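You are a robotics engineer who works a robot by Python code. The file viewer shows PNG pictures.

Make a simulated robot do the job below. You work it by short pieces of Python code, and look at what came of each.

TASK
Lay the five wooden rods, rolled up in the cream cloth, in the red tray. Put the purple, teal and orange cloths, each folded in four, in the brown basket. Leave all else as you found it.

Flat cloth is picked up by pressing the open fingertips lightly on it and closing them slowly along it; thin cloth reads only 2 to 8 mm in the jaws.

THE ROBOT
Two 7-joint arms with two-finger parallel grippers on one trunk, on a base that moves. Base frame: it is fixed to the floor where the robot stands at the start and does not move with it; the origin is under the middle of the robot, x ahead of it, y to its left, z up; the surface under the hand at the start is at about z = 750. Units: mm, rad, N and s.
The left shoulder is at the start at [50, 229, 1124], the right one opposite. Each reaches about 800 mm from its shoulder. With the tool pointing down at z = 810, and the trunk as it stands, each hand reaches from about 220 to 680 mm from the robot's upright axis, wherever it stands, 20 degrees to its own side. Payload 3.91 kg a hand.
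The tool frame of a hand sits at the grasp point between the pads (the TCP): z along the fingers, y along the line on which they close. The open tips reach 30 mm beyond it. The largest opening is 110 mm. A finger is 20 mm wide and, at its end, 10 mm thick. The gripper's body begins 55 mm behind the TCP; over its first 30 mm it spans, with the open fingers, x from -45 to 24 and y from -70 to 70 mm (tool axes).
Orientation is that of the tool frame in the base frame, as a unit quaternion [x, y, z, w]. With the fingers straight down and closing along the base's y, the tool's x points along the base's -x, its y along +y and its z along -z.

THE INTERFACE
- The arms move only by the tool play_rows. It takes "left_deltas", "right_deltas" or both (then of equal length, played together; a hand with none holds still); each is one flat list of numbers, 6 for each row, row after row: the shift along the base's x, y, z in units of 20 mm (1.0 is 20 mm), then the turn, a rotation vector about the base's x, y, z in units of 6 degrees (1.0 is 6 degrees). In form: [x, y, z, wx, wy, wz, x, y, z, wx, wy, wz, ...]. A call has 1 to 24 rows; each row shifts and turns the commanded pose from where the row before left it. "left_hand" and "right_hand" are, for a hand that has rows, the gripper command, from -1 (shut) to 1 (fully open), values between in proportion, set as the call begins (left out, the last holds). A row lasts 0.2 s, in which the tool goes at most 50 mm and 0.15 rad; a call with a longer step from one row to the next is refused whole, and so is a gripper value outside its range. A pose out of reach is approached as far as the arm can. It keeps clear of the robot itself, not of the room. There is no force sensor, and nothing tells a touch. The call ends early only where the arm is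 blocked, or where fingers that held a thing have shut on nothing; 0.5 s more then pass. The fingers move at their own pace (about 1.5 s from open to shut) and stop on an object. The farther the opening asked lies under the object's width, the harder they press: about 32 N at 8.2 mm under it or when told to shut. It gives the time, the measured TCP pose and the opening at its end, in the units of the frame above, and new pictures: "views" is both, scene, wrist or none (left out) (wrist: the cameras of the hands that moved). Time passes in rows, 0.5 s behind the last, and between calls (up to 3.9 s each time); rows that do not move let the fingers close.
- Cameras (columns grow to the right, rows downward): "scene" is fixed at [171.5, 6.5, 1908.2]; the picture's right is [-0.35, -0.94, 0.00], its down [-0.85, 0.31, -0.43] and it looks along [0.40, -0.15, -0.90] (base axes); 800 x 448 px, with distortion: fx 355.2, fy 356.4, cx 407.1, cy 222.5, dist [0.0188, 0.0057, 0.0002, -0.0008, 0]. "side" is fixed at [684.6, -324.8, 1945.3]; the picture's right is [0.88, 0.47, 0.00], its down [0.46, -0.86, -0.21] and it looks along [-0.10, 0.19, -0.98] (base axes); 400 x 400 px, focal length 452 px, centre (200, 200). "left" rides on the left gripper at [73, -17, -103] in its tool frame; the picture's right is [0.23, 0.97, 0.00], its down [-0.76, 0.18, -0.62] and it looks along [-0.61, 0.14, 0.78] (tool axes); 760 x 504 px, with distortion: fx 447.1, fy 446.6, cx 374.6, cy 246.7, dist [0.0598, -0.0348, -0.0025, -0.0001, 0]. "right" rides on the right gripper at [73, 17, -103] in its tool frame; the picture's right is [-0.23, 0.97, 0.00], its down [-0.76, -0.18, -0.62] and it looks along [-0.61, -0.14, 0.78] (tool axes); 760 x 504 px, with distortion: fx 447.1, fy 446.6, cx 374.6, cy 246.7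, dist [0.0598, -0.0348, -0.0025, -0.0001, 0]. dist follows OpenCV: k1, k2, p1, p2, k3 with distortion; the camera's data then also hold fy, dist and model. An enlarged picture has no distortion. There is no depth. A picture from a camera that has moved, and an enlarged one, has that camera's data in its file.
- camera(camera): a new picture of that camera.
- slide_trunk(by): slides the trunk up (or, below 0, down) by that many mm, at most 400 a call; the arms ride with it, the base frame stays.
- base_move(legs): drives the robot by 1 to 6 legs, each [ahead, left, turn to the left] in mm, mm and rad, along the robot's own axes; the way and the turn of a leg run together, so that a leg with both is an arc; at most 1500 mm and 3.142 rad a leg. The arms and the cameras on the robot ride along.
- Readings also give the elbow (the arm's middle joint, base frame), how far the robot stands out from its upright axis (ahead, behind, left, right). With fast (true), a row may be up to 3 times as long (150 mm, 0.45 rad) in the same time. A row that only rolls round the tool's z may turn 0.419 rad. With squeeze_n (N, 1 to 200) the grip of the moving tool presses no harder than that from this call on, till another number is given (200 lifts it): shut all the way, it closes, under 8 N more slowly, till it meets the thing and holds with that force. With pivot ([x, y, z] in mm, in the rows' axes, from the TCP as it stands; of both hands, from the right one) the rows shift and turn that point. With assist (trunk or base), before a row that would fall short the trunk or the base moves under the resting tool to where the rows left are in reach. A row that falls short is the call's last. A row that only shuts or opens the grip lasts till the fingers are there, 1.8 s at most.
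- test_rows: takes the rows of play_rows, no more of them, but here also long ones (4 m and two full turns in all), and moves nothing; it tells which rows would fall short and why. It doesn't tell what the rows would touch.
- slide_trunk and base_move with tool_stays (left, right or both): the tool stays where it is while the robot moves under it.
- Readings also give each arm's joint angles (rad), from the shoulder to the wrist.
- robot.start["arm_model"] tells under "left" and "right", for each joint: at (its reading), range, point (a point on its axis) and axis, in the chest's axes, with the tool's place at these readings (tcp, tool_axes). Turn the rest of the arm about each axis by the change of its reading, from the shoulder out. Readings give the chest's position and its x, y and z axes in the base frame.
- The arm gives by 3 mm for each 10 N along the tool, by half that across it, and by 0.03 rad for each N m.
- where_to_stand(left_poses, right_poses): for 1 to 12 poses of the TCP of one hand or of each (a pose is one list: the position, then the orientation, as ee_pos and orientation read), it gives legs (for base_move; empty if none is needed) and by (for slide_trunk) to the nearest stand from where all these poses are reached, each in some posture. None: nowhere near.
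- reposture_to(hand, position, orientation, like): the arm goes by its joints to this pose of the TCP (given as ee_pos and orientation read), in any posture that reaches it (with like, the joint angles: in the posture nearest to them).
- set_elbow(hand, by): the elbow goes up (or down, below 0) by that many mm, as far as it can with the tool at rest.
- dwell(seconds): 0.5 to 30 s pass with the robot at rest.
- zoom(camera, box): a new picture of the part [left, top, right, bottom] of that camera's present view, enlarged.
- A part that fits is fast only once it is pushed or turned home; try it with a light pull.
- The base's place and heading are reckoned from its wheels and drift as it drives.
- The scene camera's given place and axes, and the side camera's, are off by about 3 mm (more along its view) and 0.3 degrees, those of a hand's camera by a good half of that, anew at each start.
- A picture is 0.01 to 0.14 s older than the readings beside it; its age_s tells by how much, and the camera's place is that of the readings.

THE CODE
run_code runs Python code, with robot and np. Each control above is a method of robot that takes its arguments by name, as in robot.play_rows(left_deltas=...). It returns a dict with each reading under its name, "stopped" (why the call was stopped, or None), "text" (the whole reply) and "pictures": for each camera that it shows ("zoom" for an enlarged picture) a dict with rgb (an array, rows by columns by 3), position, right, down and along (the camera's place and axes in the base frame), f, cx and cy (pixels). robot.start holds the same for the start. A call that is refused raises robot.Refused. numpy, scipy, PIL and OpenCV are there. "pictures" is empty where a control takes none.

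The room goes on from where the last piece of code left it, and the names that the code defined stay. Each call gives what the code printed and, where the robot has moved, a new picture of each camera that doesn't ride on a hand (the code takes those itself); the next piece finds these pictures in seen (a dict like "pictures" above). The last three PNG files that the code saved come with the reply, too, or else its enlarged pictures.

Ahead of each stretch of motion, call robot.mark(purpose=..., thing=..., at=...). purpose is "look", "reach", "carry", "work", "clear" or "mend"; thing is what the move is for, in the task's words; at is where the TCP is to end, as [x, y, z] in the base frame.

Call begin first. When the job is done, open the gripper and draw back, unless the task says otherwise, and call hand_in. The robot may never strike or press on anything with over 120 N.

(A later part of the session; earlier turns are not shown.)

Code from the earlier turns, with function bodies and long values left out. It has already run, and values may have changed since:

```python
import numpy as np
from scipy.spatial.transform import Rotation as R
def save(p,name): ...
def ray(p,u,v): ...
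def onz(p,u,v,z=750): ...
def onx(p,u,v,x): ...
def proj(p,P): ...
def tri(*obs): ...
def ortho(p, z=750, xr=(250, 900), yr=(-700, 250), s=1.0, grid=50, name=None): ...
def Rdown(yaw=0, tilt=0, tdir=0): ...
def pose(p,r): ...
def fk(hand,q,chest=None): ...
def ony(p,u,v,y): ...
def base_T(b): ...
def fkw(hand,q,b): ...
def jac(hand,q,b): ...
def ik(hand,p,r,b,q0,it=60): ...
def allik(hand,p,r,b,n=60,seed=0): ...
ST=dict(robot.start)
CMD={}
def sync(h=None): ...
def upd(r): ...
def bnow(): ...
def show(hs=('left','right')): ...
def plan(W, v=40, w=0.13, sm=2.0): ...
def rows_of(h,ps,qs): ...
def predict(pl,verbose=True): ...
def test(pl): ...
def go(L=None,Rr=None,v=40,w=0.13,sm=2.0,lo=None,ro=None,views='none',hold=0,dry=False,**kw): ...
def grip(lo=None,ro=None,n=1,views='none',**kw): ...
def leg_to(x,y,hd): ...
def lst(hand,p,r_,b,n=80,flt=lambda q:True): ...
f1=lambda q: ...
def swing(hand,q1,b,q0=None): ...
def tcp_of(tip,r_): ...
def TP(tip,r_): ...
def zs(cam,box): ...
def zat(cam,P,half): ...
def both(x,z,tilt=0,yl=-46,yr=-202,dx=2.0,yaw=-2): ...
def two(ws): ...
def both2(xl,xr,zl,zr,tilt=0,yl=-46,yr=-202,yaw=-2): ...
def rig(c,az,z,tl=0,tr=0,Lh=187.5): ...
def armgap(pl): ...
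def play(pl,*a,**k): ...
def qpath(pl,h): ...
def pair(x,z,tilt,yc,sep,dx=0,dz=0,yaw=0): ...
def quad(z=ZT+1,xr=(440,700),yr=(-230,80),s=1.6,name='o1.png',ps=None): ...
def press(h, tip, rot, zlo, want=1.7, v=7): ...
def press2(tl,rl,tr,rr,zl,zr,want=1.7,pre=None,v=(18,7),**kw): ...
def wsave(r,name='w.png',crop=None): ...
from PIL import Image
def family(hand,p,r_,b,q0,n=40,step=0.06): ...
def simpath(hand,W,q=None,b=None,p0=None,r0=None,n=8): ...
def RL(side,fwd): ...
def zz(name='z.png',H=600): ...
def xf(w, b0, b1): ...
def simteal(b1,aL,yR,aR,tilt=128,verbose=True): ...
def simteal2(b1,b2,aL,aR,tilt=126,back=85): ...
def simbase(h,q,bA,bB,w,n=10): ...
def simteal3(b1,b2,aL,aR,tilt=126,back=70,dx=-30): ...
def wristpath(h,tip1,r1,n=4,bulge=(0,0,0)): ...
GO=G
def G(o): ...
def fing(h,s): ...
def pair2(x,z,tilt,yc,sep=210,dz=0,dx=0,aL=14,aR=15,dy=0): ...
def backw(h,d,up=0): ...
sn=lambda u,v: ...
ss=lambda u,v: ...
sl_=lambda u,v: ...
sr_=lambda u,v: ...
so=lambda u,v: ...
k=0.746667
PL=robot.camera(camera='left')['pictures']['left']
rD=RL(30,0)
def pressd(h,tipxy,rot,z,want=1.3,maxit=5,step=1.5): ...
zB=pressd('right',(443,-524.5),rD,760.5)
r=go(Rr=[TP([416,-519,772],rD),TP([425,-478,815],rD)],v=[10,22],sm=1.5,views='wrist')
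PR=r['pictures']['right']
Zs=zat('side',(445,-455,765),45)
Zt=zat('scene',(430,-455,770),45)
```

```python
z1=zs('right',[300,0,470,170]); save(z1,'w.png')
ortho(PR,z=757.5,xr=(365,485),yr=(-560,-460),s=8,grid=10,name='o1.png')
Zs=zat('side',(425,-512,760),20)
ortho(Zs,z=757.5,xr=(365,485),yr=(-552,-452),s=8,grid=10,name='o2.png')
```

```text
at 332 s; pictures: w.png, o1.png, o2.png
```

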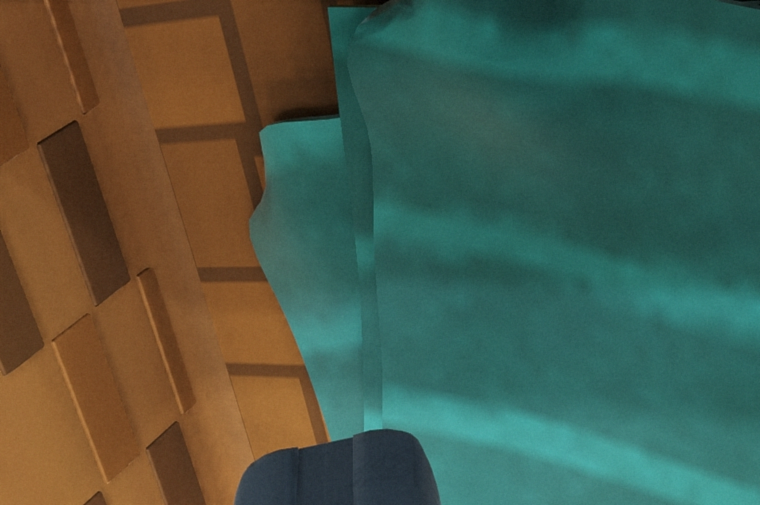

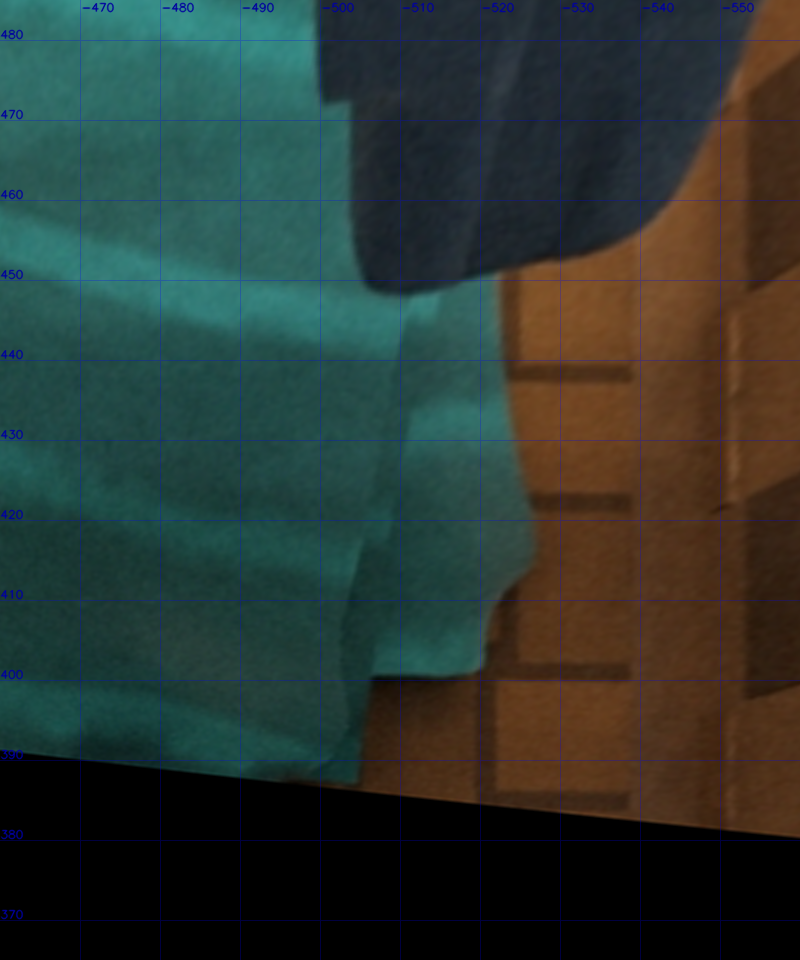

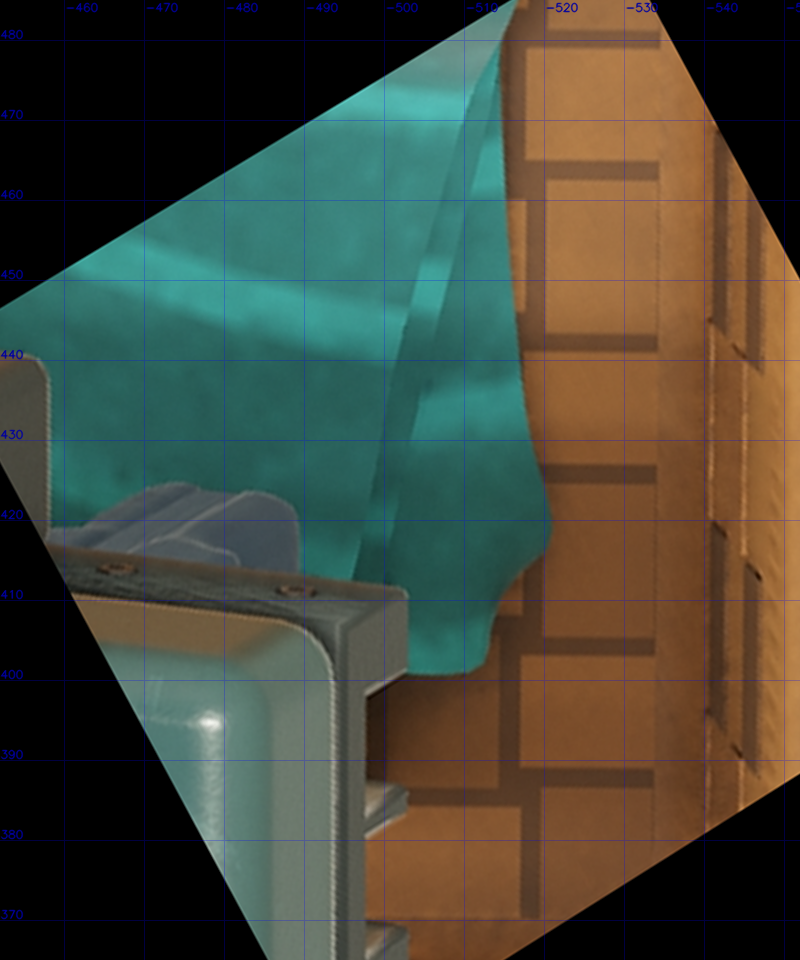

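```python
def trial(b,al,H=(500,-110,1125),aH=62):
    print('stand',np.round(b,2),'alpha',al)
    b_=bnow(); q=np.array(ST['right_joint angles']); w=CMD['right']
    if np.hypot(b[0]-b_[0],b[1]-b_[1])>3: q=simbase('right',q,b_,b,w)
    W=[TP([418,-520,790],GO(-90,0,al)),TP([418,-522,761],GO(-90,0,al)),TP([430,-490,900],GO(-90,0,al+10)),TP([440,-460,1050],GO(-90,0,50)),TP([450,-440,1155],GO(-90,10,62)),TP([480,-280,1150],GO(-90,35,40)),TP(H,GO(-90,60,10))]
    simpath('right',W,q=q,b=b,p0=w[0],r0=w[1])
trial(bnow(),28)
trial([-60,35,bnow()[2],1123],18)
```

```text
stand [ -22.2     5.9    -0.26 1121.9 ] alpha 28
  tip [ 418. -520.  790.] q [ 1.39  0.77 -1.72  1.31  1.04 -1.44  1.98] elb [ 139. -483. 1075.] err 0.0
  tip [ 418. -522.  761.] q [ 1.34  0.74 -1.74  1.26  1.02 -1.38  1.98] elb [ 143. -477. 1062.] err 0.0
  tip [ 430. -490.  900.] q [ 1.57  0.71 -1.73  1.46  1.   -1.73  2.05] elb [ 158. -474. 1119.] err 0.0
  tip [ 440. -460. 1050.] q [ 1.84  0.58 -1.76  1.46  1.02 -2.01  1.99] elb [ 181. -443. 1190.] err 0.0
  tip [ 450. -440. 1155.] q [ 2.11  0.45 -1.96  1.44  1.06 -2.01  2.09] elb [ 178. -407. 1264.] err 0.0
  tip [ 480. -280. 1150.] q [ 2.06  0.34 -1.67  1.58  1.16 -1.9   2.6 ] elb [ 202. -377. 1261.] err 0.0
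  tip [ 500. -110. 1125.] q [ 1.87  0.26 -1.51  1.87  0.84 -1.59  3.  ] elb [ 232. -361. 1214.] err 0.0
stand [ -60.     35.     -0.26 1123.  ] alpha 18
  stay q [ 1.51  0.6  -1.88  1.13  1.17 -1.41  0.39] elb [ 145. -422. 1101.] 0.0
  tip [ 418. -520.  790.] q [ 1.39  0.66 -1.67  0.92  1.26 -1.33  1.66] elb [ 127. -433. 1075.] err 0.0
  tip [ 418. -522.  761.] q [ 1.34  0.63 -1.67  0.85  1.26 -1.27  1.64] elb [ 132. -426. 1060.] err 0.0
  tip [ 430. -490.  900.] q [ 1.59  0.65 -1.71  1.14  1.16 -1.58  1.82] elb [ 134. -433. 1125.] err 0.0
  tip [ 440. -460. 1050.] q [ 1.83  0.5  -1.8   1.22  1.   -1.88  1.87] elb [ 159. -398. 1191.] err 0.0
  tip [ 450. -440. 1155.] q [ 1.98  0.42 -1.83  1.22  0.87 -1.96  1.92] elb [ 161. -374. 1234.] err 0.0
  tip [ 480. -280. 1150.] q [ 1.92  0.33 -1.54  1.43  0.97 -1.9   2.42] elb [ 179. -351. 1227.] err 0.0
  tip [ 500. -110. 1125.] q [ 1.76  0.3  -1.43  1.77  0.75 -1.53  2.84] elb [ 197. -345. 1183.] err 0.0
at 332 s; pictures: none, as the robot has not moved
```

```python
rK=Rdown(-11)
W=[TP([440,-440,800],R.from_rotvec(0.6*(rK*CMD['right'][1].inv()).as_rotvec())*CMD['right'][1]),TP([447,-424,782],rK)]
pl=go(Rr=W,v=20,dry=True)
simpath('right',W+[TP([447,-424,760],rK),TP([450,-415,900],RL(10,0)),TP([470,-300,950],Rdown(-35,12,-60)),TP([490,-130,1000],GO(-90,30,10))])
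```

```text
pred right rows 7 q [ 1.4   0.69 -1.68  1.16  1.54 -1.32  0.41] elbow [ 159. -468. 1078.] min y -470.0 max err 0.0
test: every row is in reach
  tip [ 440. -440.  800.] q [ 1.47  0.69 -1.77  1.27  1.38 -1.39  0.49] elb [ 162. -468. 1094.] err 0.0
  tip [ 447. -424.  782.] q [ 1.4   0.69 -1.68  1.16  1.54 -1.32  0.41] elb [ 159. -468. 1077.] err 0.0
  tip [ 447. -424.  760.] q [ 1.36  0.67 -1.69  1.13  1.53 -1.28  0.4 ] elb [ 162. -464. 1067.] err 0.0
  tip [ 450. -415.  900.] q [ 1.64  0.69 -1.7   1.33  1.48 -1.57  0.38] elb [ 164. -468. 1136.] err 0.0
  tip [ 470. -300.  950.] q [ 1.7   0.52 -1.63  1.45  1.48 -1.62  1.27] elb [ 200. -431. 1158.] err 0.0
  tip [ 490. -130. 1000.] q [ 1.74  0.24 -1.56  1.66  1.19 -1.56  2.77] elb [ 244. -359. 1174.] err 0.0
at 332 s; pictures: scene, side
```

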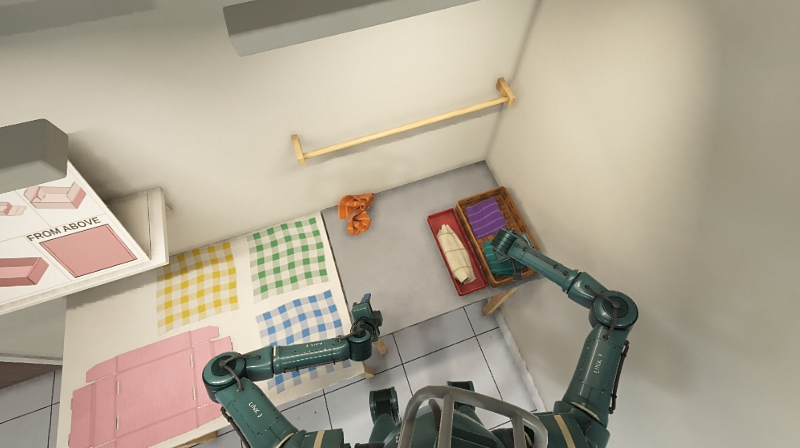

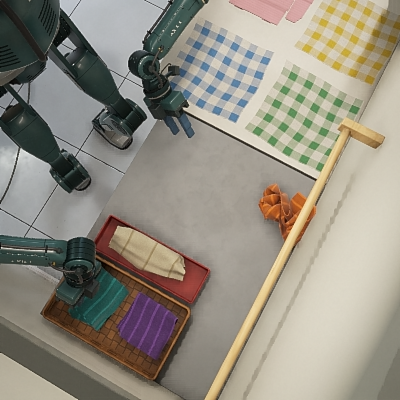

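```python
rK=GO(-90,0,28)
robot.mark(purpose='mend',thing='teal cloth (take it out to fold it anew)',at=[420,-495,788])
W=[TP([420,-505,785],rK)]
pl=go(Rr=W,v=20,w=0.14,dry=True)
r=play(pl,None,34,'wrist',guard=-484,squeeze_n=200)
show(('right',))
PR=r['pictures']['right']; save(PR,'w.png')
ortho(PR,z=759,xr=(350,490),yr=(-560,-440),s=7,grid=10,name='o1.png')
```

```text
pred right rows 14 q [ 1.37  0.75 -1.72  1.33  1.03 -1.45  2.01] elbow [ 144. -478. 1072.] min y -478.0 max err 0.0
test: every row is in reach
right [ 419.8 -489.9  811.1] err [-0.2  1.  -0.4] rot err [-0.3  0.1 -0.2] open 34.0 elbow [146.0, -477.0, 1074.0] q [ 1.37  0.74 -1.73  1.32  1.03 -1.45  2.02]
t 335.2 base [-20.1, 9.5, -0.265] chest [-22.3, 6.0, 1124.6] stopped None
at 335 s; pictures: scene, side, w.png, o1.png
```

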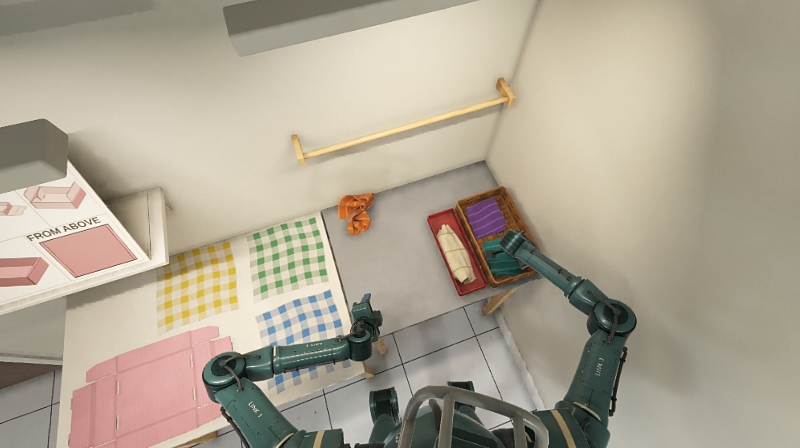

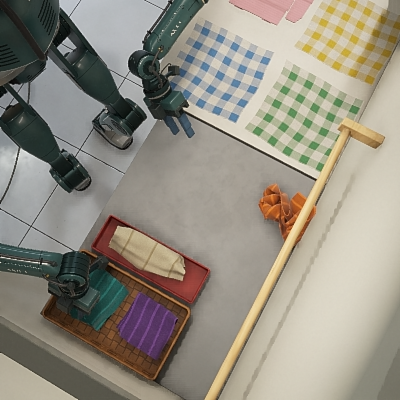

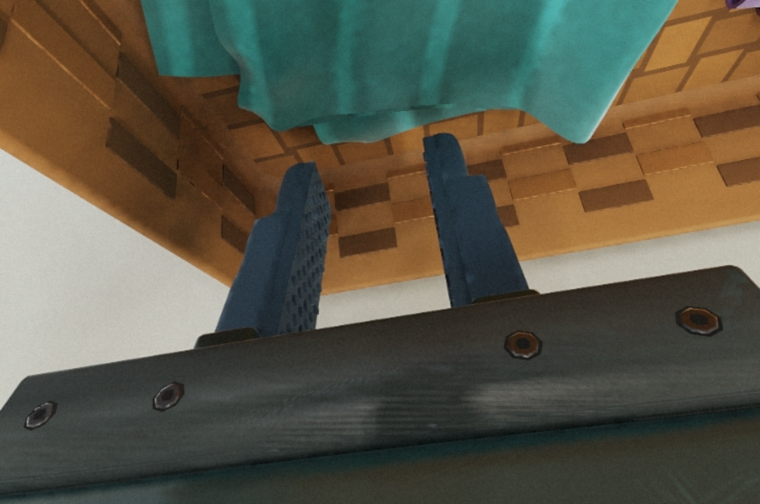

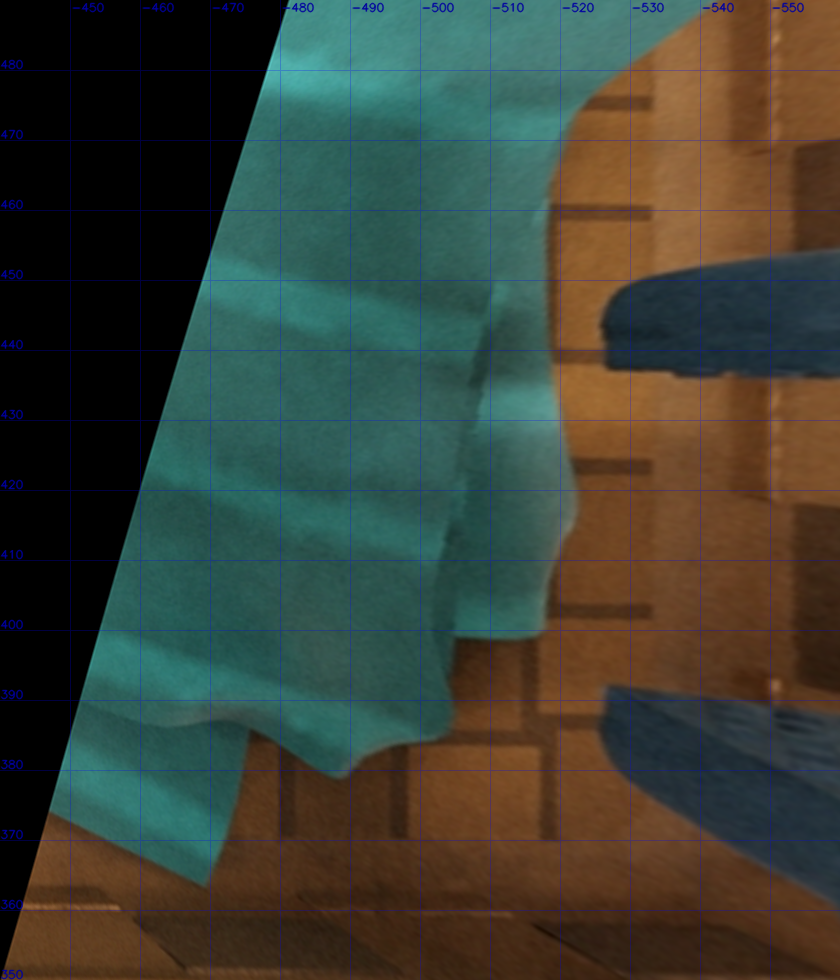

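```python
zK=pressd('right',(419,-503),rK,761.0,want=1.8)
r=grip(ro=0,squeeze_n=7.5); print(ST['right_opening'])
r=grip(ro=0,squeeze_n=28,views='wrist')
show(('right',))
PR=r['pictures']['right']; save(PR,'w.png')
z1=zs('right',[270,60,470,220]); save(z1,'z.png')
```

```text
z cmd 761.0 give 1.3
z cmd 760.4 give 2.0
2.5
right [ 419.4 -488.4  788.2] err [0.4 0.5 1.3] rot err [-0.2 -0.3 -0. ] open 1.9 elbow [147.0, -473.0, 1062.1] q [ 1.32  0.72 -1.73  1.29  1.   -1.4   2.04]
t 340.1 base [-20.1, 9.5, -0.265] chest [-22.5, 6.3, 1124.6] stopped None
at 340 s; pictures: scene, side, w.png, z.png
```

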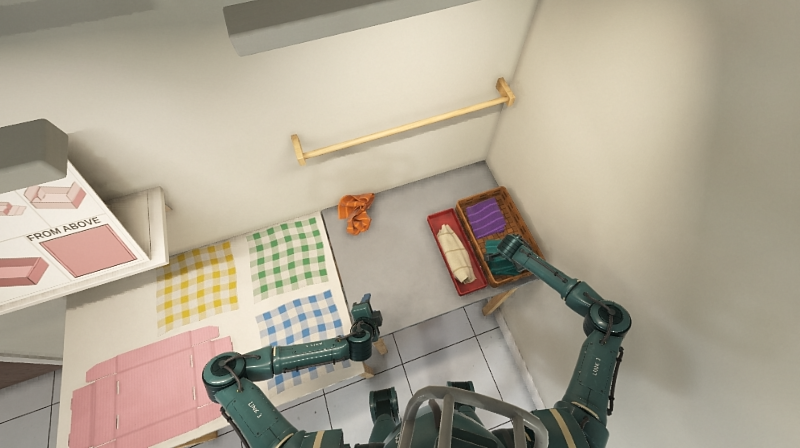

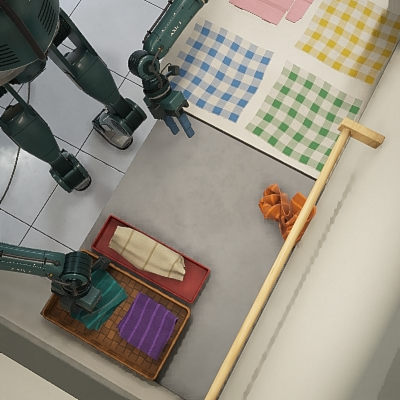

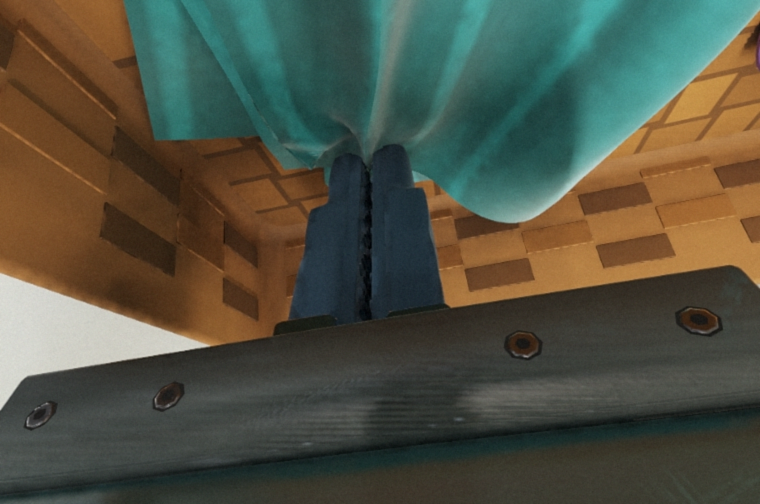

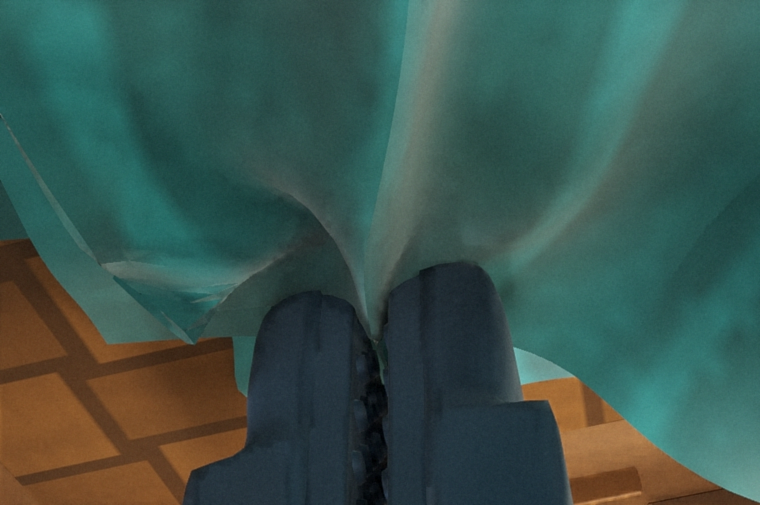

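```python
W=[TP([421,-498,800],GO(-90,0,29)),TP([430,-478,900],GO(-90,0,36)),TP([436,-462,1010],GO(-90,0,47))]
pl=go(Rr=W,v=[14,24,28],dry=True)
r=play(pl,None,None,'wrist',guard=-484)
show(('right',))
PR=r['pictures']['right']; save(PR,'w.png')
Zt=zat('scene',(440,-460,880),70); Zs=zat('side',(440,-460,860),80); zz()
```

```text
pred right rows 13 q [ 1.74  0.62 -1.71  1.49  0.99 -1.97  2.03] elbow [ 177. -453. 1166.] min y -477.0 max err 0.0
test: every row is in reach
right [ 435.2 -439.8 1030.3] err [-0.8  0.3 -0.2] rot err [-0.2  0.  -0. ] open 1.9 elbow [176.2, -449.1, 1189.9] q [ 1.85  0.6  -1.87  1.49  1.1  -1.9   2.08]
t 343.1 base [-20.1, 9.5, -0.265] chest [-22.2, 6.0, 1123.9] stopped None
scales [0.7466666666666667, 0.6666666666666666] split at 1071
at 344 s; pictures: scene, side, w.png, z.png
```

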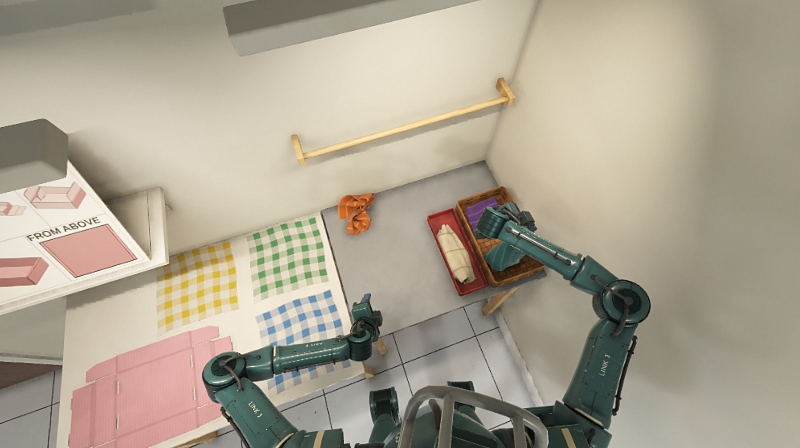

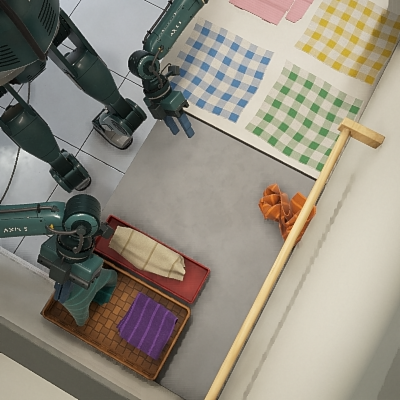

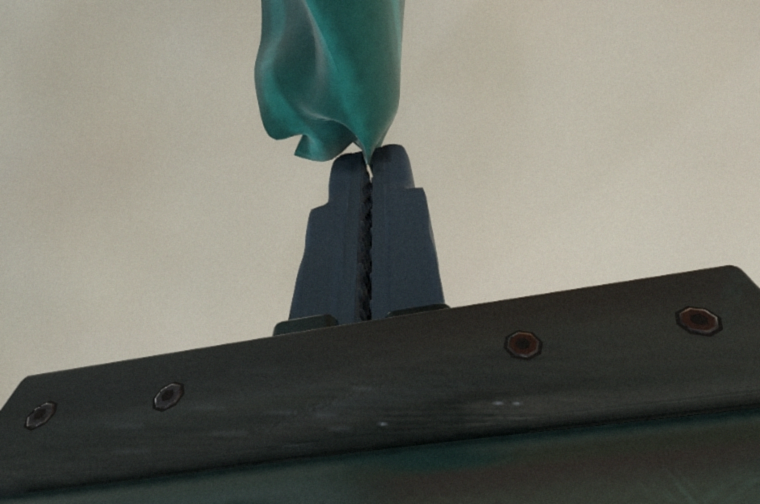

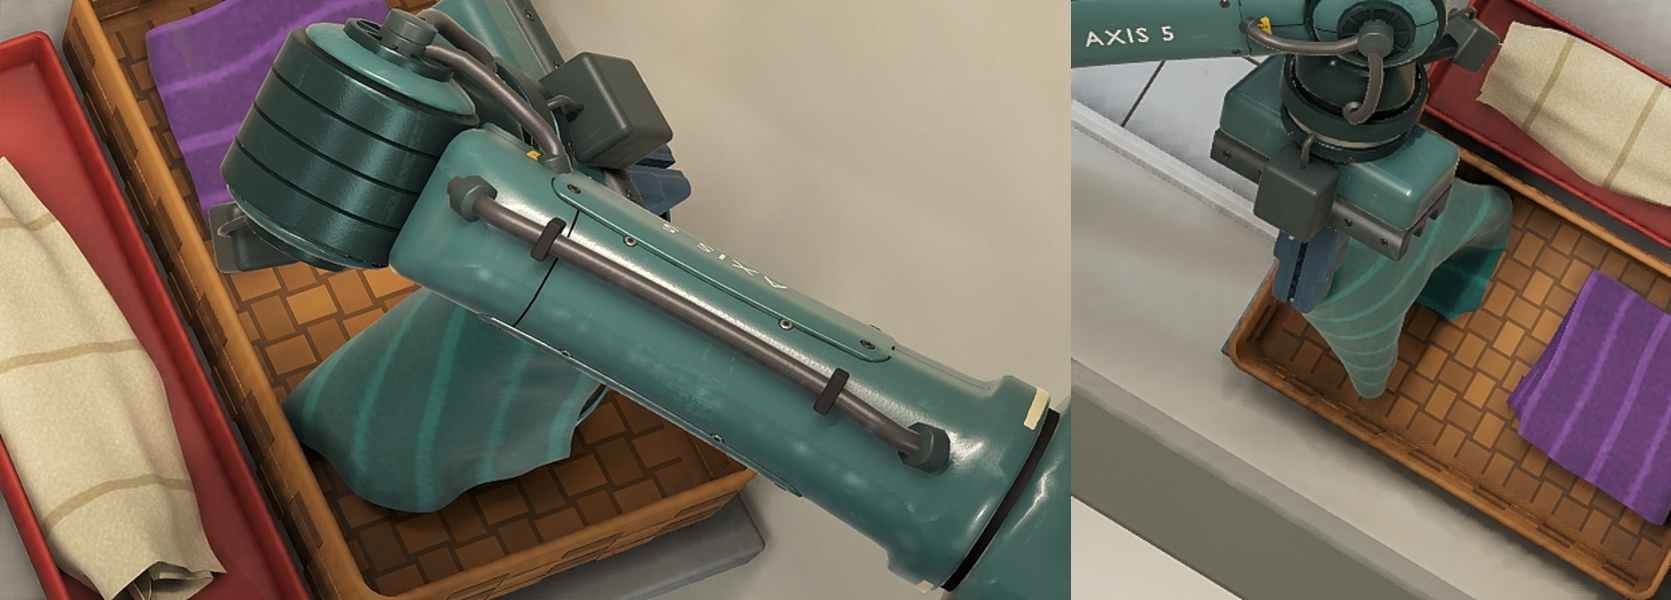

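```python
WR=[TP([445,-445,1155],GO(-90,8,60)),TP([475,-290,1150],GO(-90,25,48)),TP([500,-135,1115],GO(-90,35,35))]
cl=CMD['left']
WL=[cl,TP([465,55,850],GO(-90,18,50)),TP([495,70,885],GO(-90,0,80))]
simpath('right',WR); simpath('left',WL[1:])
pl=go(L=WL,Rr=WR,v=[28,28,24],sm=3,dry=True); print(armgap(pl))
```

```text
tip [ 445. -445. 1155.] q [ 2.12  0.47 -1.95  1.45  1.09 -2.01  2.05] elb [ 174. -412. 1265.] err 0.0
  tip [ 475. -290. 1150.] q [ 2.08  0.24 -1.76  1.45  1.22 -1.99  2.47] elb [ 212. -350. 1271.] err 0.0
  tip [ 500. -135. 1115.] q [ 2.   -0.04 -1.65  1.35  1.22 -1.89  2.74] elb [ 247. -270. 1251.] err 0.0
  tip [465.  55. 850.] q [ 1.46  1.22 -1.92  2.    1.92 -0.33 -1.1 ] elb [ 276.  458. 1103.] err 0.0
  tip [495.  70. 885.] q [ 0.79  1.13 -1.17  1.56  2.86 -0.88 -1.85] elb [ 263.  449. 1024.] err 0.0
pred left rows 20 q [ 0.79  1.13 -1.17  1.56  2.86 -0.88 -1.85] elbow [ 263.  449. 1024.] min y 374.0 max err 0.0
pred right rows 20 q [ 2.   -0.04 -1.65  1.35  1.22 -1.89  2.74] elbow [ 247. -270. 1251.] min y -448.0 max err 0.0
test: every row is in reach
[450. 451. 452. 455. 458. 458. 458. 458. 458. 457. 456. 452. 442. 431. 419. 406. 394. 383. 377. 375.]
at 345 s; pictures: scene, side
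```

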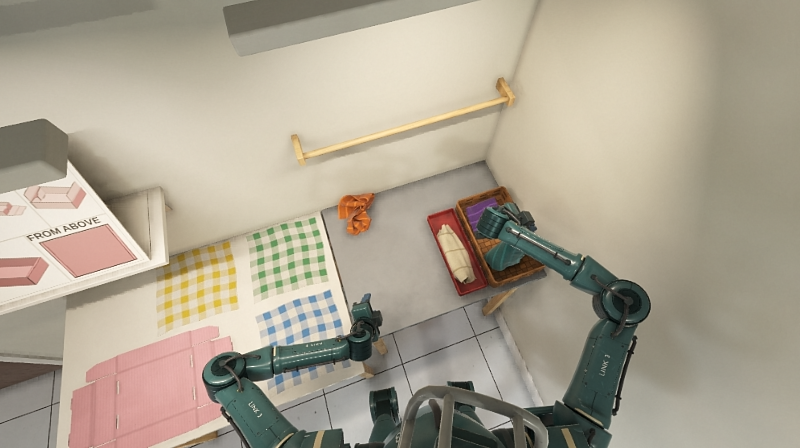

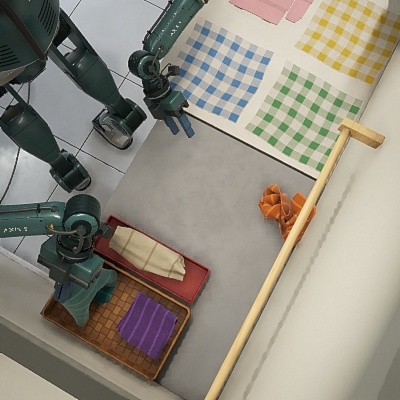

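```python
def RH(az,tilt,roll=0):
    # fingers toward azimuth az, tilt from straight down; roll 0: camera below / toward the robot, jaws close horizontally
    return R.from_euler('z',az,degrees=True)*Rdown(0,tilt,0)*R.from_euler('z',roll,degrees=True)
print((RH(-90,47).inv()*GO(-90,0,47)).magnitude(), (RH(0,40,90).inv()*GO(-90,40,0)).magnitude())
WR=[TP([445,-445,1155],RH(-84,60)),TP([510,-280,1150],RH(-42,55)),TP([600,-70,1115],RH(0,52))]
WL=[cl,TP([436,25,830],RH(-14,60,50)),TP([435,-10,890],RH(-12,85,0))]
simpath('right',WR); simpath('left',WL[1:])
pl=go(L=WL,Rr=WR,v=[28,30,26],sm=3,dry=True); print(armgap(pl))
```

```text
0.0 0.0
  tip [ 445. -445. 1155.] q [ 2.11  0.49 -1.92  1.47  1.07 -2.01  1.87] elb [ 171. -417. 1262.] err 0.0
  tip [ 510. -280. 1150.] q [ 2.1   0.4  -1.75  1.66  1.1  -1.66  1.64] elb [ 187. -393. 1268.] err 0.0
  tip [ 600.  -70. 1115.] q [ 1.93  0.09 -1.65  1.35  1.13 -1.15  1.16] elb [ 246. -310. 1232.] err 0.0
  tip [436.  25. 830.] q [ 0.98  0.77 -1.74  2.3  -0.18 -1.56  0.83] elb [325. 358. 989.] err 0.0
  tip [435. -10. 890.] q [ 0.73  0.61 -1.61  2.21 -0.78 -1.66  1.58] elb [297. 326. 926.] err 0.0
pred left rows 22 q [ 0.73  0.61 -1.61  2.21 -0.78 -1.66  1.58] elbow [297. 326. 926.] min y 326.0 max err 0.0
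pred right rows 22 q [ 1.92  0.09 -1.63  1.35  1.11 -1.16  1.15] elbow [ 248. -311. 1228.] min y -448.0 max err 0.0
test: every row is in reach
[450. 451. 452. 455. 458. 458. 458. 451. 442. 436. 430. 426. 422. 409. 395. 382. 370. 360. 352. 346. 344. 343.]
at 345 s; pictures: scene, side
```

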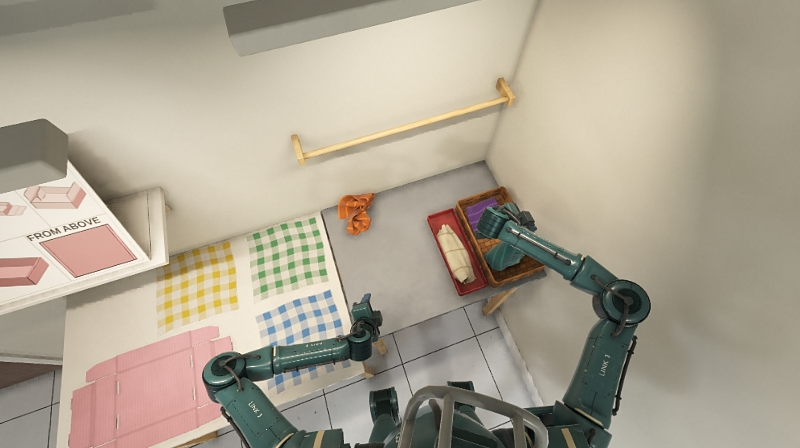

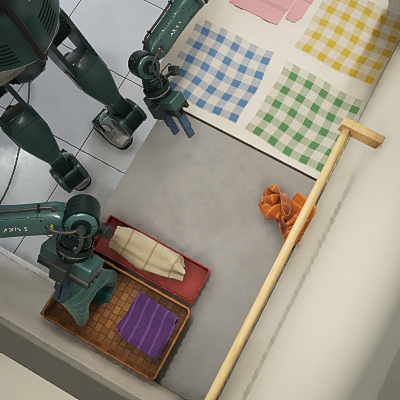

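```python
robot.mark(purpose='mend',thing='teal cloth (bring it to the table to fold anew)',at=[576,-70,1133])
r=play(pl,44,None,'wrist',guard=-484)
show()
def look(C,half=75,hs=95):
    global PL,PR,Zt,Zs
    PL=robot.camera(camera='left')['pictures']['left']; PR=robot.camera(camera='right')['pictures']['right']
    Image.fromarray(np.hstack([PL['rgb'],PR['rgb']])).save('w.png')
    Zt=zat('scene',C,half); Zs=zat('side',C,hs); zz()
look((580,-70,900))
```

```text
left [405.6  -3.5 892.6] err [-0.2  0.3 -0. ] rot err [-0.1 -0.2 -0. ] open 43.9 elbow [298.1, 325.9, 927.0] q [ 0.74  0.61 -1.62  2.21 -0.78 -1.66  1.59]
right [ 576.1  -69.  1133.3] err [-0.3  1.  -0.2] rot err [-0.2  0.  -0.2] open 1.9 elbow [242.0, -304.8, 1246.9] q [ 1.99  0.08 -1.73  1.34  1.18 -1.1   1.19]
t 349.8 base [-20.1, 9.5, -0.265] chest [-22.2, 6.0, 1123.8] stopped None
scales [0.7466666666666667, 0.6666666666666666] split at 1071
at 352 s; pictures: scene, side, w.png, z.png
```

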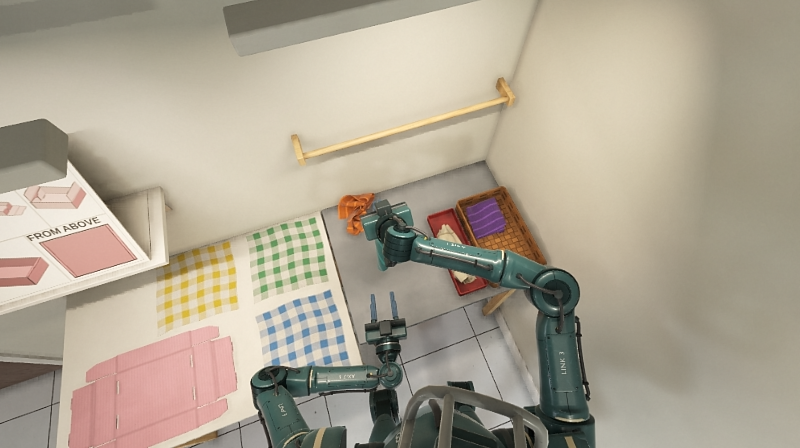

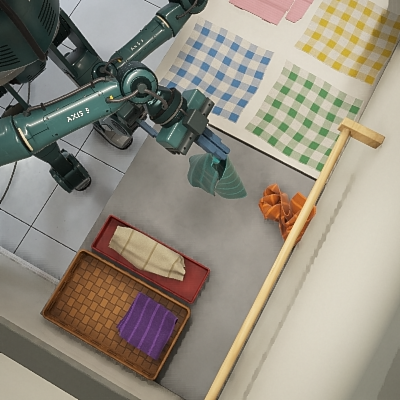

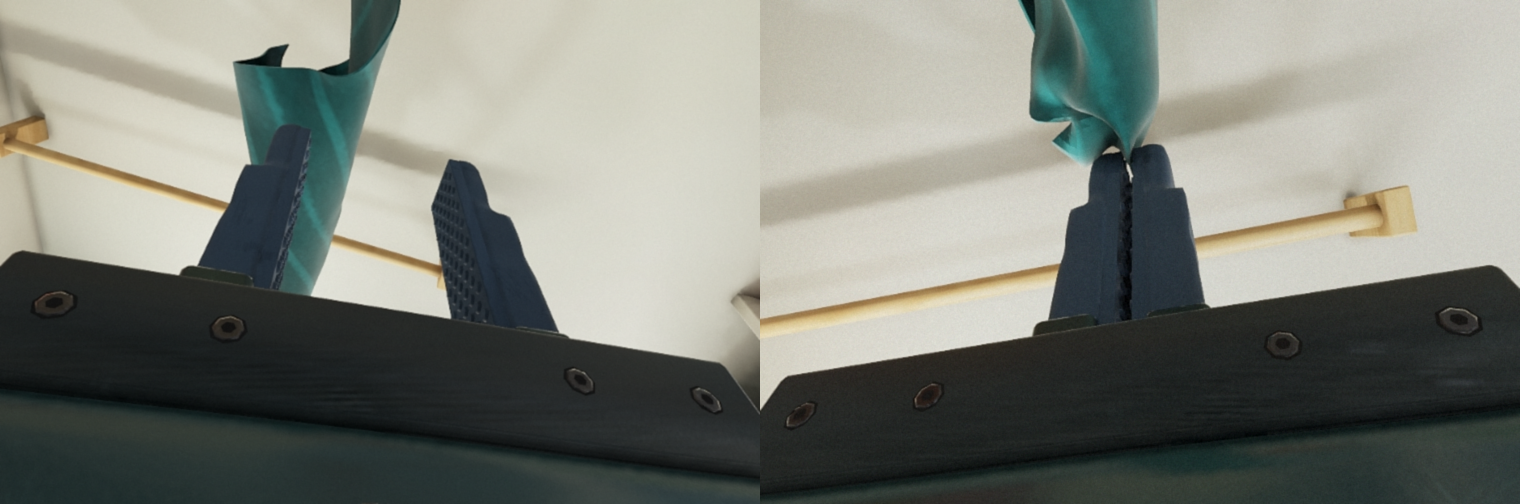

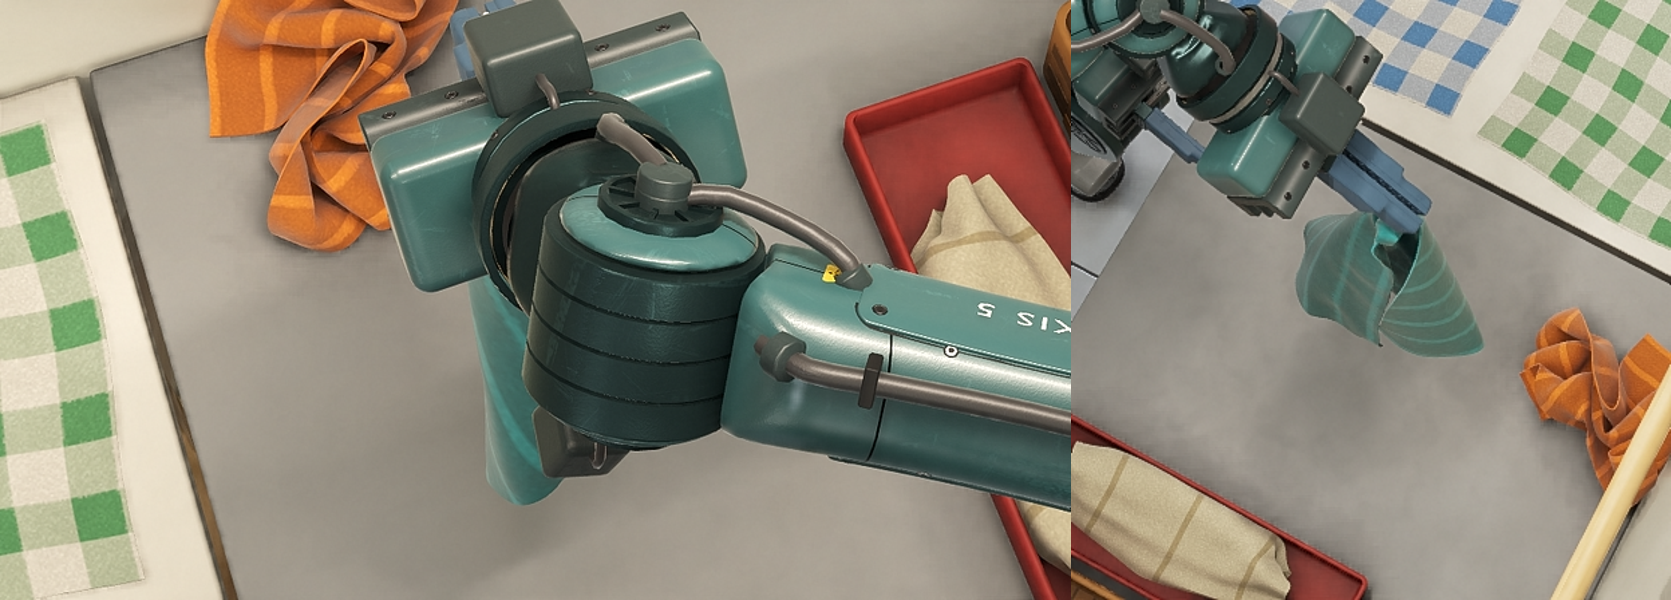

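```python
zl=zs('left',[200,0,440,160]); save(zl,'z1.png')
Zs=zat('side',(595,-85,900),40); Image.fromarray(Zs['rgb']).resize((1000,1000),Image.LANCZOS).save('z2.png')
```

```text
at 353 s; pictures: z1.png, z2.png
```

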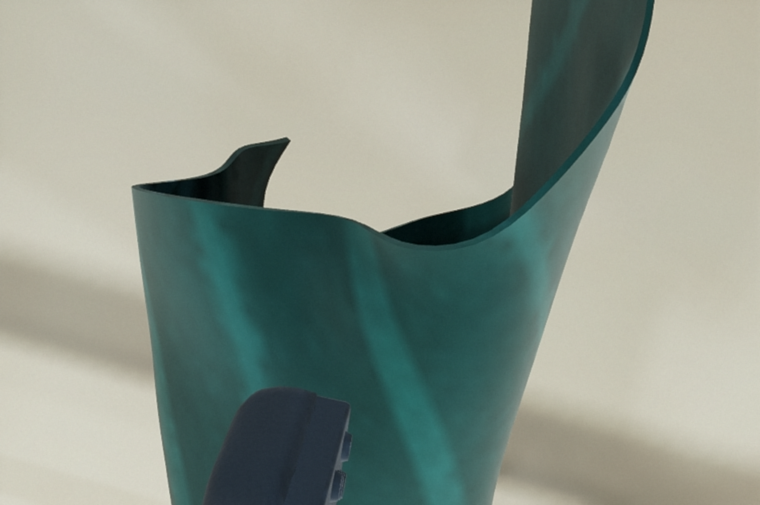

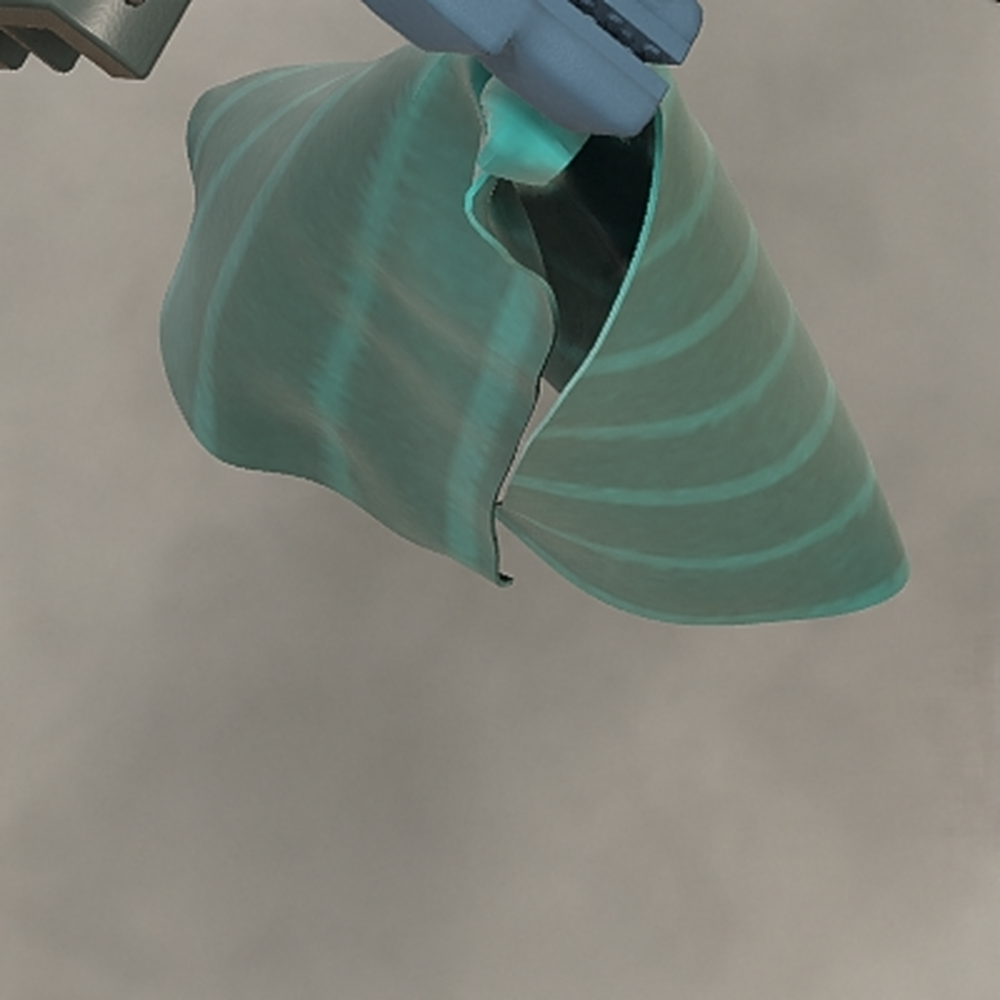

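```python
ss=lambda u,v:(Zs,u*0.4,v*0.4)
print('A',tri((zl,289,139),ss(511,581)))
print('lobe',tri((zl,133,187),ss(205,450)))
print('lobe2',tri((zl,450,245),ss(190,120)), tri((zl,380,233),ss(163,320)))
for z in (880,900,920): print(z,'T2',onz(*ss(497,503),z).round(0),np.round(proj(zl,onz(*ss(497,503),z))),'far lobe',onz(*ss(905,575),z).round(0),np.round(proj(zl,onz(*ss(905,575),z))))
print('scene lobe',[onz(Zt,525*k,503*k,z).round(0) for z in (800,850,880)])
print(PL['position'])
```

```text
A (array([600.9, -97.7, 892.9]), [2.5, 2.5])
lobe (array([ 537. , -102.7,  893.7]), [2.3, 2.3])
lobe2 (array([501. , -41. , 879.4]), [1.1, 1.1]) (array([518.5, -68.1, 883.2]), [11.0, 11.0])
880 T2 [591. -80. 880.] [378. 106.] far lobe [667. -55. 880.] [568.  99.]
900 T2 [593. -85. 900.] [344. 203.] far lobe [667. -60. 900.] [530. 179.]
920 T2 [594. -89. 920.] [312. 292.] far lobe [668. -65. 920.] [494. 254.]
scene lobe [array([529., -41., 800.]), array([513., -39., 850.]), array([503., -37., 880.])]
[294.7   1.3 827.6]
at 353 s; pictures: none, as the robot has not moved
```

```python
psi=110; H0=np.array([600,-70,1115.]); H1=np.array([455,-55,1150.])
Rz=R.from_euler('z',psi,degrees=True)
Ap=H1+Rz.apply(np.array([601,-98,893.])-H0); print('A',Ap)
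WR=[TP([540,-62,1135],RH(55,52)),TP(H1,RH(psi,52))]
q=simpath('right',WR)
def Rtz(yaw,tilt,tdir): return Rdown(yaw,tilt,tdir)
W2=[TP([465,-120,1100],Rdown(165,38,70)),TP([475,-175,1020],Rdown(215,25,30)),TP([470,-178,985],Rdown(222,25,10)),TP([600,-178,850],Rdown(222,25,0)),TP([490,-178,752],Rdown(222,5,0))]
simpath('right',W2,q=q,p0=WR[-1][0],r0=WR[-1][1])
rA=RH(-65,112); axA=rA.apply([0,0,1]); tA=Ap+np.array([0,0,10])+14*axA
WL=[TP([420,35,895],RH(-40,100)),TP(tA-70*axA,rA),TP(tA,rA),TP([470,15,975],RH(-35,85,45)),TP([470,32,1000],GO(-90,45,12))]
simpath('left',WL)
```

```text
A [480.97 -44.48 928.  ]
  tip [ 540.  -62. 1135.] q [ 1.78  0.37 -1.4   1.38  1.89 -0.95 -0.21] elb [ 222. -393. 1187.] err 0.0
  tip [ 455.  -55. 1150.] q [ 1.7   0.13 -1.18  0.87  2.31 -1.72 -1.18] elb [ 258. -327. 1172.] err 0.0
  tip [ 465. -120. 1100.] q [ 1.61  0.47 -1.15  1.49  1.85 -1.41 -2.07] elb [ 210. -421. 1144.] err 0.0
  tip [ 475. -175. 1020.] q [ 1.61  0.53 -1.32  1.68  1.48 -1.43 -2.87] elb [ 198. -435. 1139.] err 0.0
  tip [ 470. -178.  985.] q [ 1.6   0.52 -1.42  1.77  1.31 -1.43 -2.88] elb [ 201. -432. 1136.] err 0.0
  tip [ 600. -178.  850.] q [ 1.68  0.17 -2.02  1.1   1.47 -0.9  -3.  ] elb [ 259. -314. 1186.] err 0.123
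  tip [ 490. -178.  752.] q [ 1.51  0.25 -1.98  1.24  1.52 -1.09 -3.  ] elb [ 258. -336. 1142.] err 0.125
  tip [420.  35. 895.] q [ 0.8   1.06 -1.83  2.18 -1.39 -1.13  2.19] elb [ 266.  436. 1003.] err 0.0
  tip [459.   3. 917.] q [ 1.01  0.98 -1.87  1.81 -1.94 -1.03  2.96] elb [ 300.  413. 1019.] err 0.0
  tip [486. -56. 943.] q [ 1.07  0.84 -1.8   1.76 -1.82 -0.91  2.9 ] elb [ 326.  377. 1013.] err 0.0
  tip [470.  15. 975.] q [ 1.26  1.09 -1.82  2.42 -0.52 -1.05  0.99] elb [ 301.  431. 1070.] err 0.0
  tip [ 470.   32. 1000.] q [ 1.86  0.86 -1.76  2.35  0.91 -1.4   0.19] elb [ 344.  376. 1182.] err 0.0
at 353 s; pictures: none, as the robot has not moved
```

```python
psi=118; H1=np.array([462,-62,1200.])
Rz=R.from_euler('z',psi,degrees=True)
Ap=H1+Rz.apply(np.array([601,-98,893.])-H0); print('A',Ap)
rA=RH(-55,120); axA=rA.apply([0,0,1]); tA=Ap+np.array([0,0,4])+14*axA
WR=[TP([545,-66,1165],RH(59,52)),TP(H1,RH(psi,52))]
WL=[TP([425,30,905],RH(-36,103)),TP(tA-85*axA,rA)]
simpath('right',WR); simpath('left',WL+[TP(tA,rA)])
pl=go(L=WL,Rr=WR,v=25,w=0.115,sm=3,dry=True); print(armgap(pl))
```

```text
A [486.25 -47.97 978.  ]
  tip [ 545.  -66. 1165.] q [ 1.79  0.32 -1.33  1.24  1.97 -1.07 -0.35] elb [ 229. -380. 1194.] err 0.0
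  tip [ 462.  -62. 1200.] q [ 1.96 -0.13 -1.74  0.27  2.86 -2.01 -1.51] elb [ 256. -242. 1237.] err 0.036
  tip [425.  30. 905.] q [ 0.79  1.   -1.82  2.17 -1.36 -1.23  2.12] elb [273. 423. 991.] err 0.0
  tip [451.   2. 946.] q [ 0.94  0.94 -1.82  1.89 -1.78 -1.17  2.68] elb [ 299.  405. 1003.] err 0.0
  tip [493. -58. 989.] q [ 1.04  0.8  -1.73  1.83 -1.62 -1.03  2.63] elb [ 329.  365. 1005.] err 0.0
pred left rows 21 q [ 0.94  0.94 -1.83  1.89 -1.78 -1.17  2.68] elbow [ 299.  405. 1003.] min y 328.0 max err 0.0
pred right rows 21 q [ 1.96 -0.13 -1.74  0.27  2.86 -2.01 -1.51] elbow [ 256. -242. 1237.] min y -384.0 max err 0.036
test: every row is in reach
[344. 348. 355. 364. 375. 386. 397. 409. 421. 430. 436. 439. 439. 438. 438. 437. 435. 433. 432. 430. 428.]
at 353 s; pictures: scene, side
```

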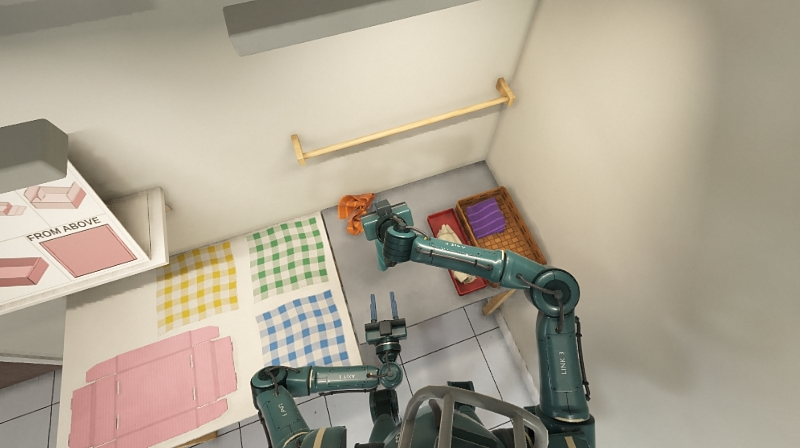

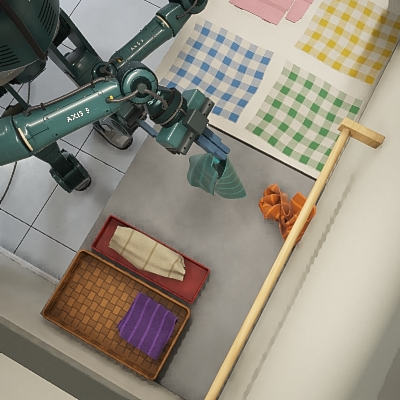

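```python
psi=113; H1=np.array([440,-60,1185.])
Rz=R.from_euler('z',psi,degrees=True)
Ap=H1+Rz.apply(np.array([601,-98,893.])-H0); print('A',Ap)
rA=RH(-58,118); axA=rA.apply([0,0,1]); tA=Ap+np.array([0,0,4])+14*axA
WR=[TP([540,-66,1160],RH(57,52)),TP(H1,RH(psi,52))]
WL=[TP([420,35,900],RH(-36,102)),TP(tA-85*axA,rA)]
simpath('right',WR); simpath('left',WL+[TP(tA,rA)])
pl=go(L=WL,Rr=WR,v=25,w=0.115,sm=3,dry=True); print(armgap(pl))
```

```text
A [465.38 -48.14 963.  ]
  tip [ 540.  -66. 1160.] q [ 1.8   0.35 -1.35  1.31  1.94 -1.03 -0.28] elb [ 224. -388. 1194.] err 0.0
  tip [ 440.  -60. 1185.] q [ 1.76  0.11 -1.14  0.82  2.34 -1.81 -1.17] elb [ 256. -321. 1191.] err 0.0
  tip [420.  35. 900.] q [ 0.78  1.01 -1.83  2.18 -1.37 -1.23  2.12] elb [270. 427. 993.] err 0.0
  tip [432.   5. 934.] q [ 0.93  0.97 -1.86  1.91 -1.84 -1.16  2.71] elb [ 293.  412. 1005.] err 0.0
  tip [472. -59. 974.] q [ 1.03  0.82 -1.76  1.86 -1.67 -1.01  2.65] elb [ 325.  372. 1004.] err 0.0
pred left rows 21 q [ 0.93  0.97 -1.86  1.91 -1.84 -1.16  2.71] elbow [ 294.  412. 1005.] min y 328.0 max err 0.0
pred right rows 21 q [ 1.76  0.11 -1.13  0.82  2.34 -1.81 -1.17] elbow [ 256. -320. 1190.] min y -389.0 max err 0.0
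test: every row is in reach
[344. 348. 355. 364. 374. 385. 396. 408. 419. 429. 436. 438. 437. 436. 435. 434. 432. 430. 428. 427. 427.]
at 353 s; pictures: scene, side
```

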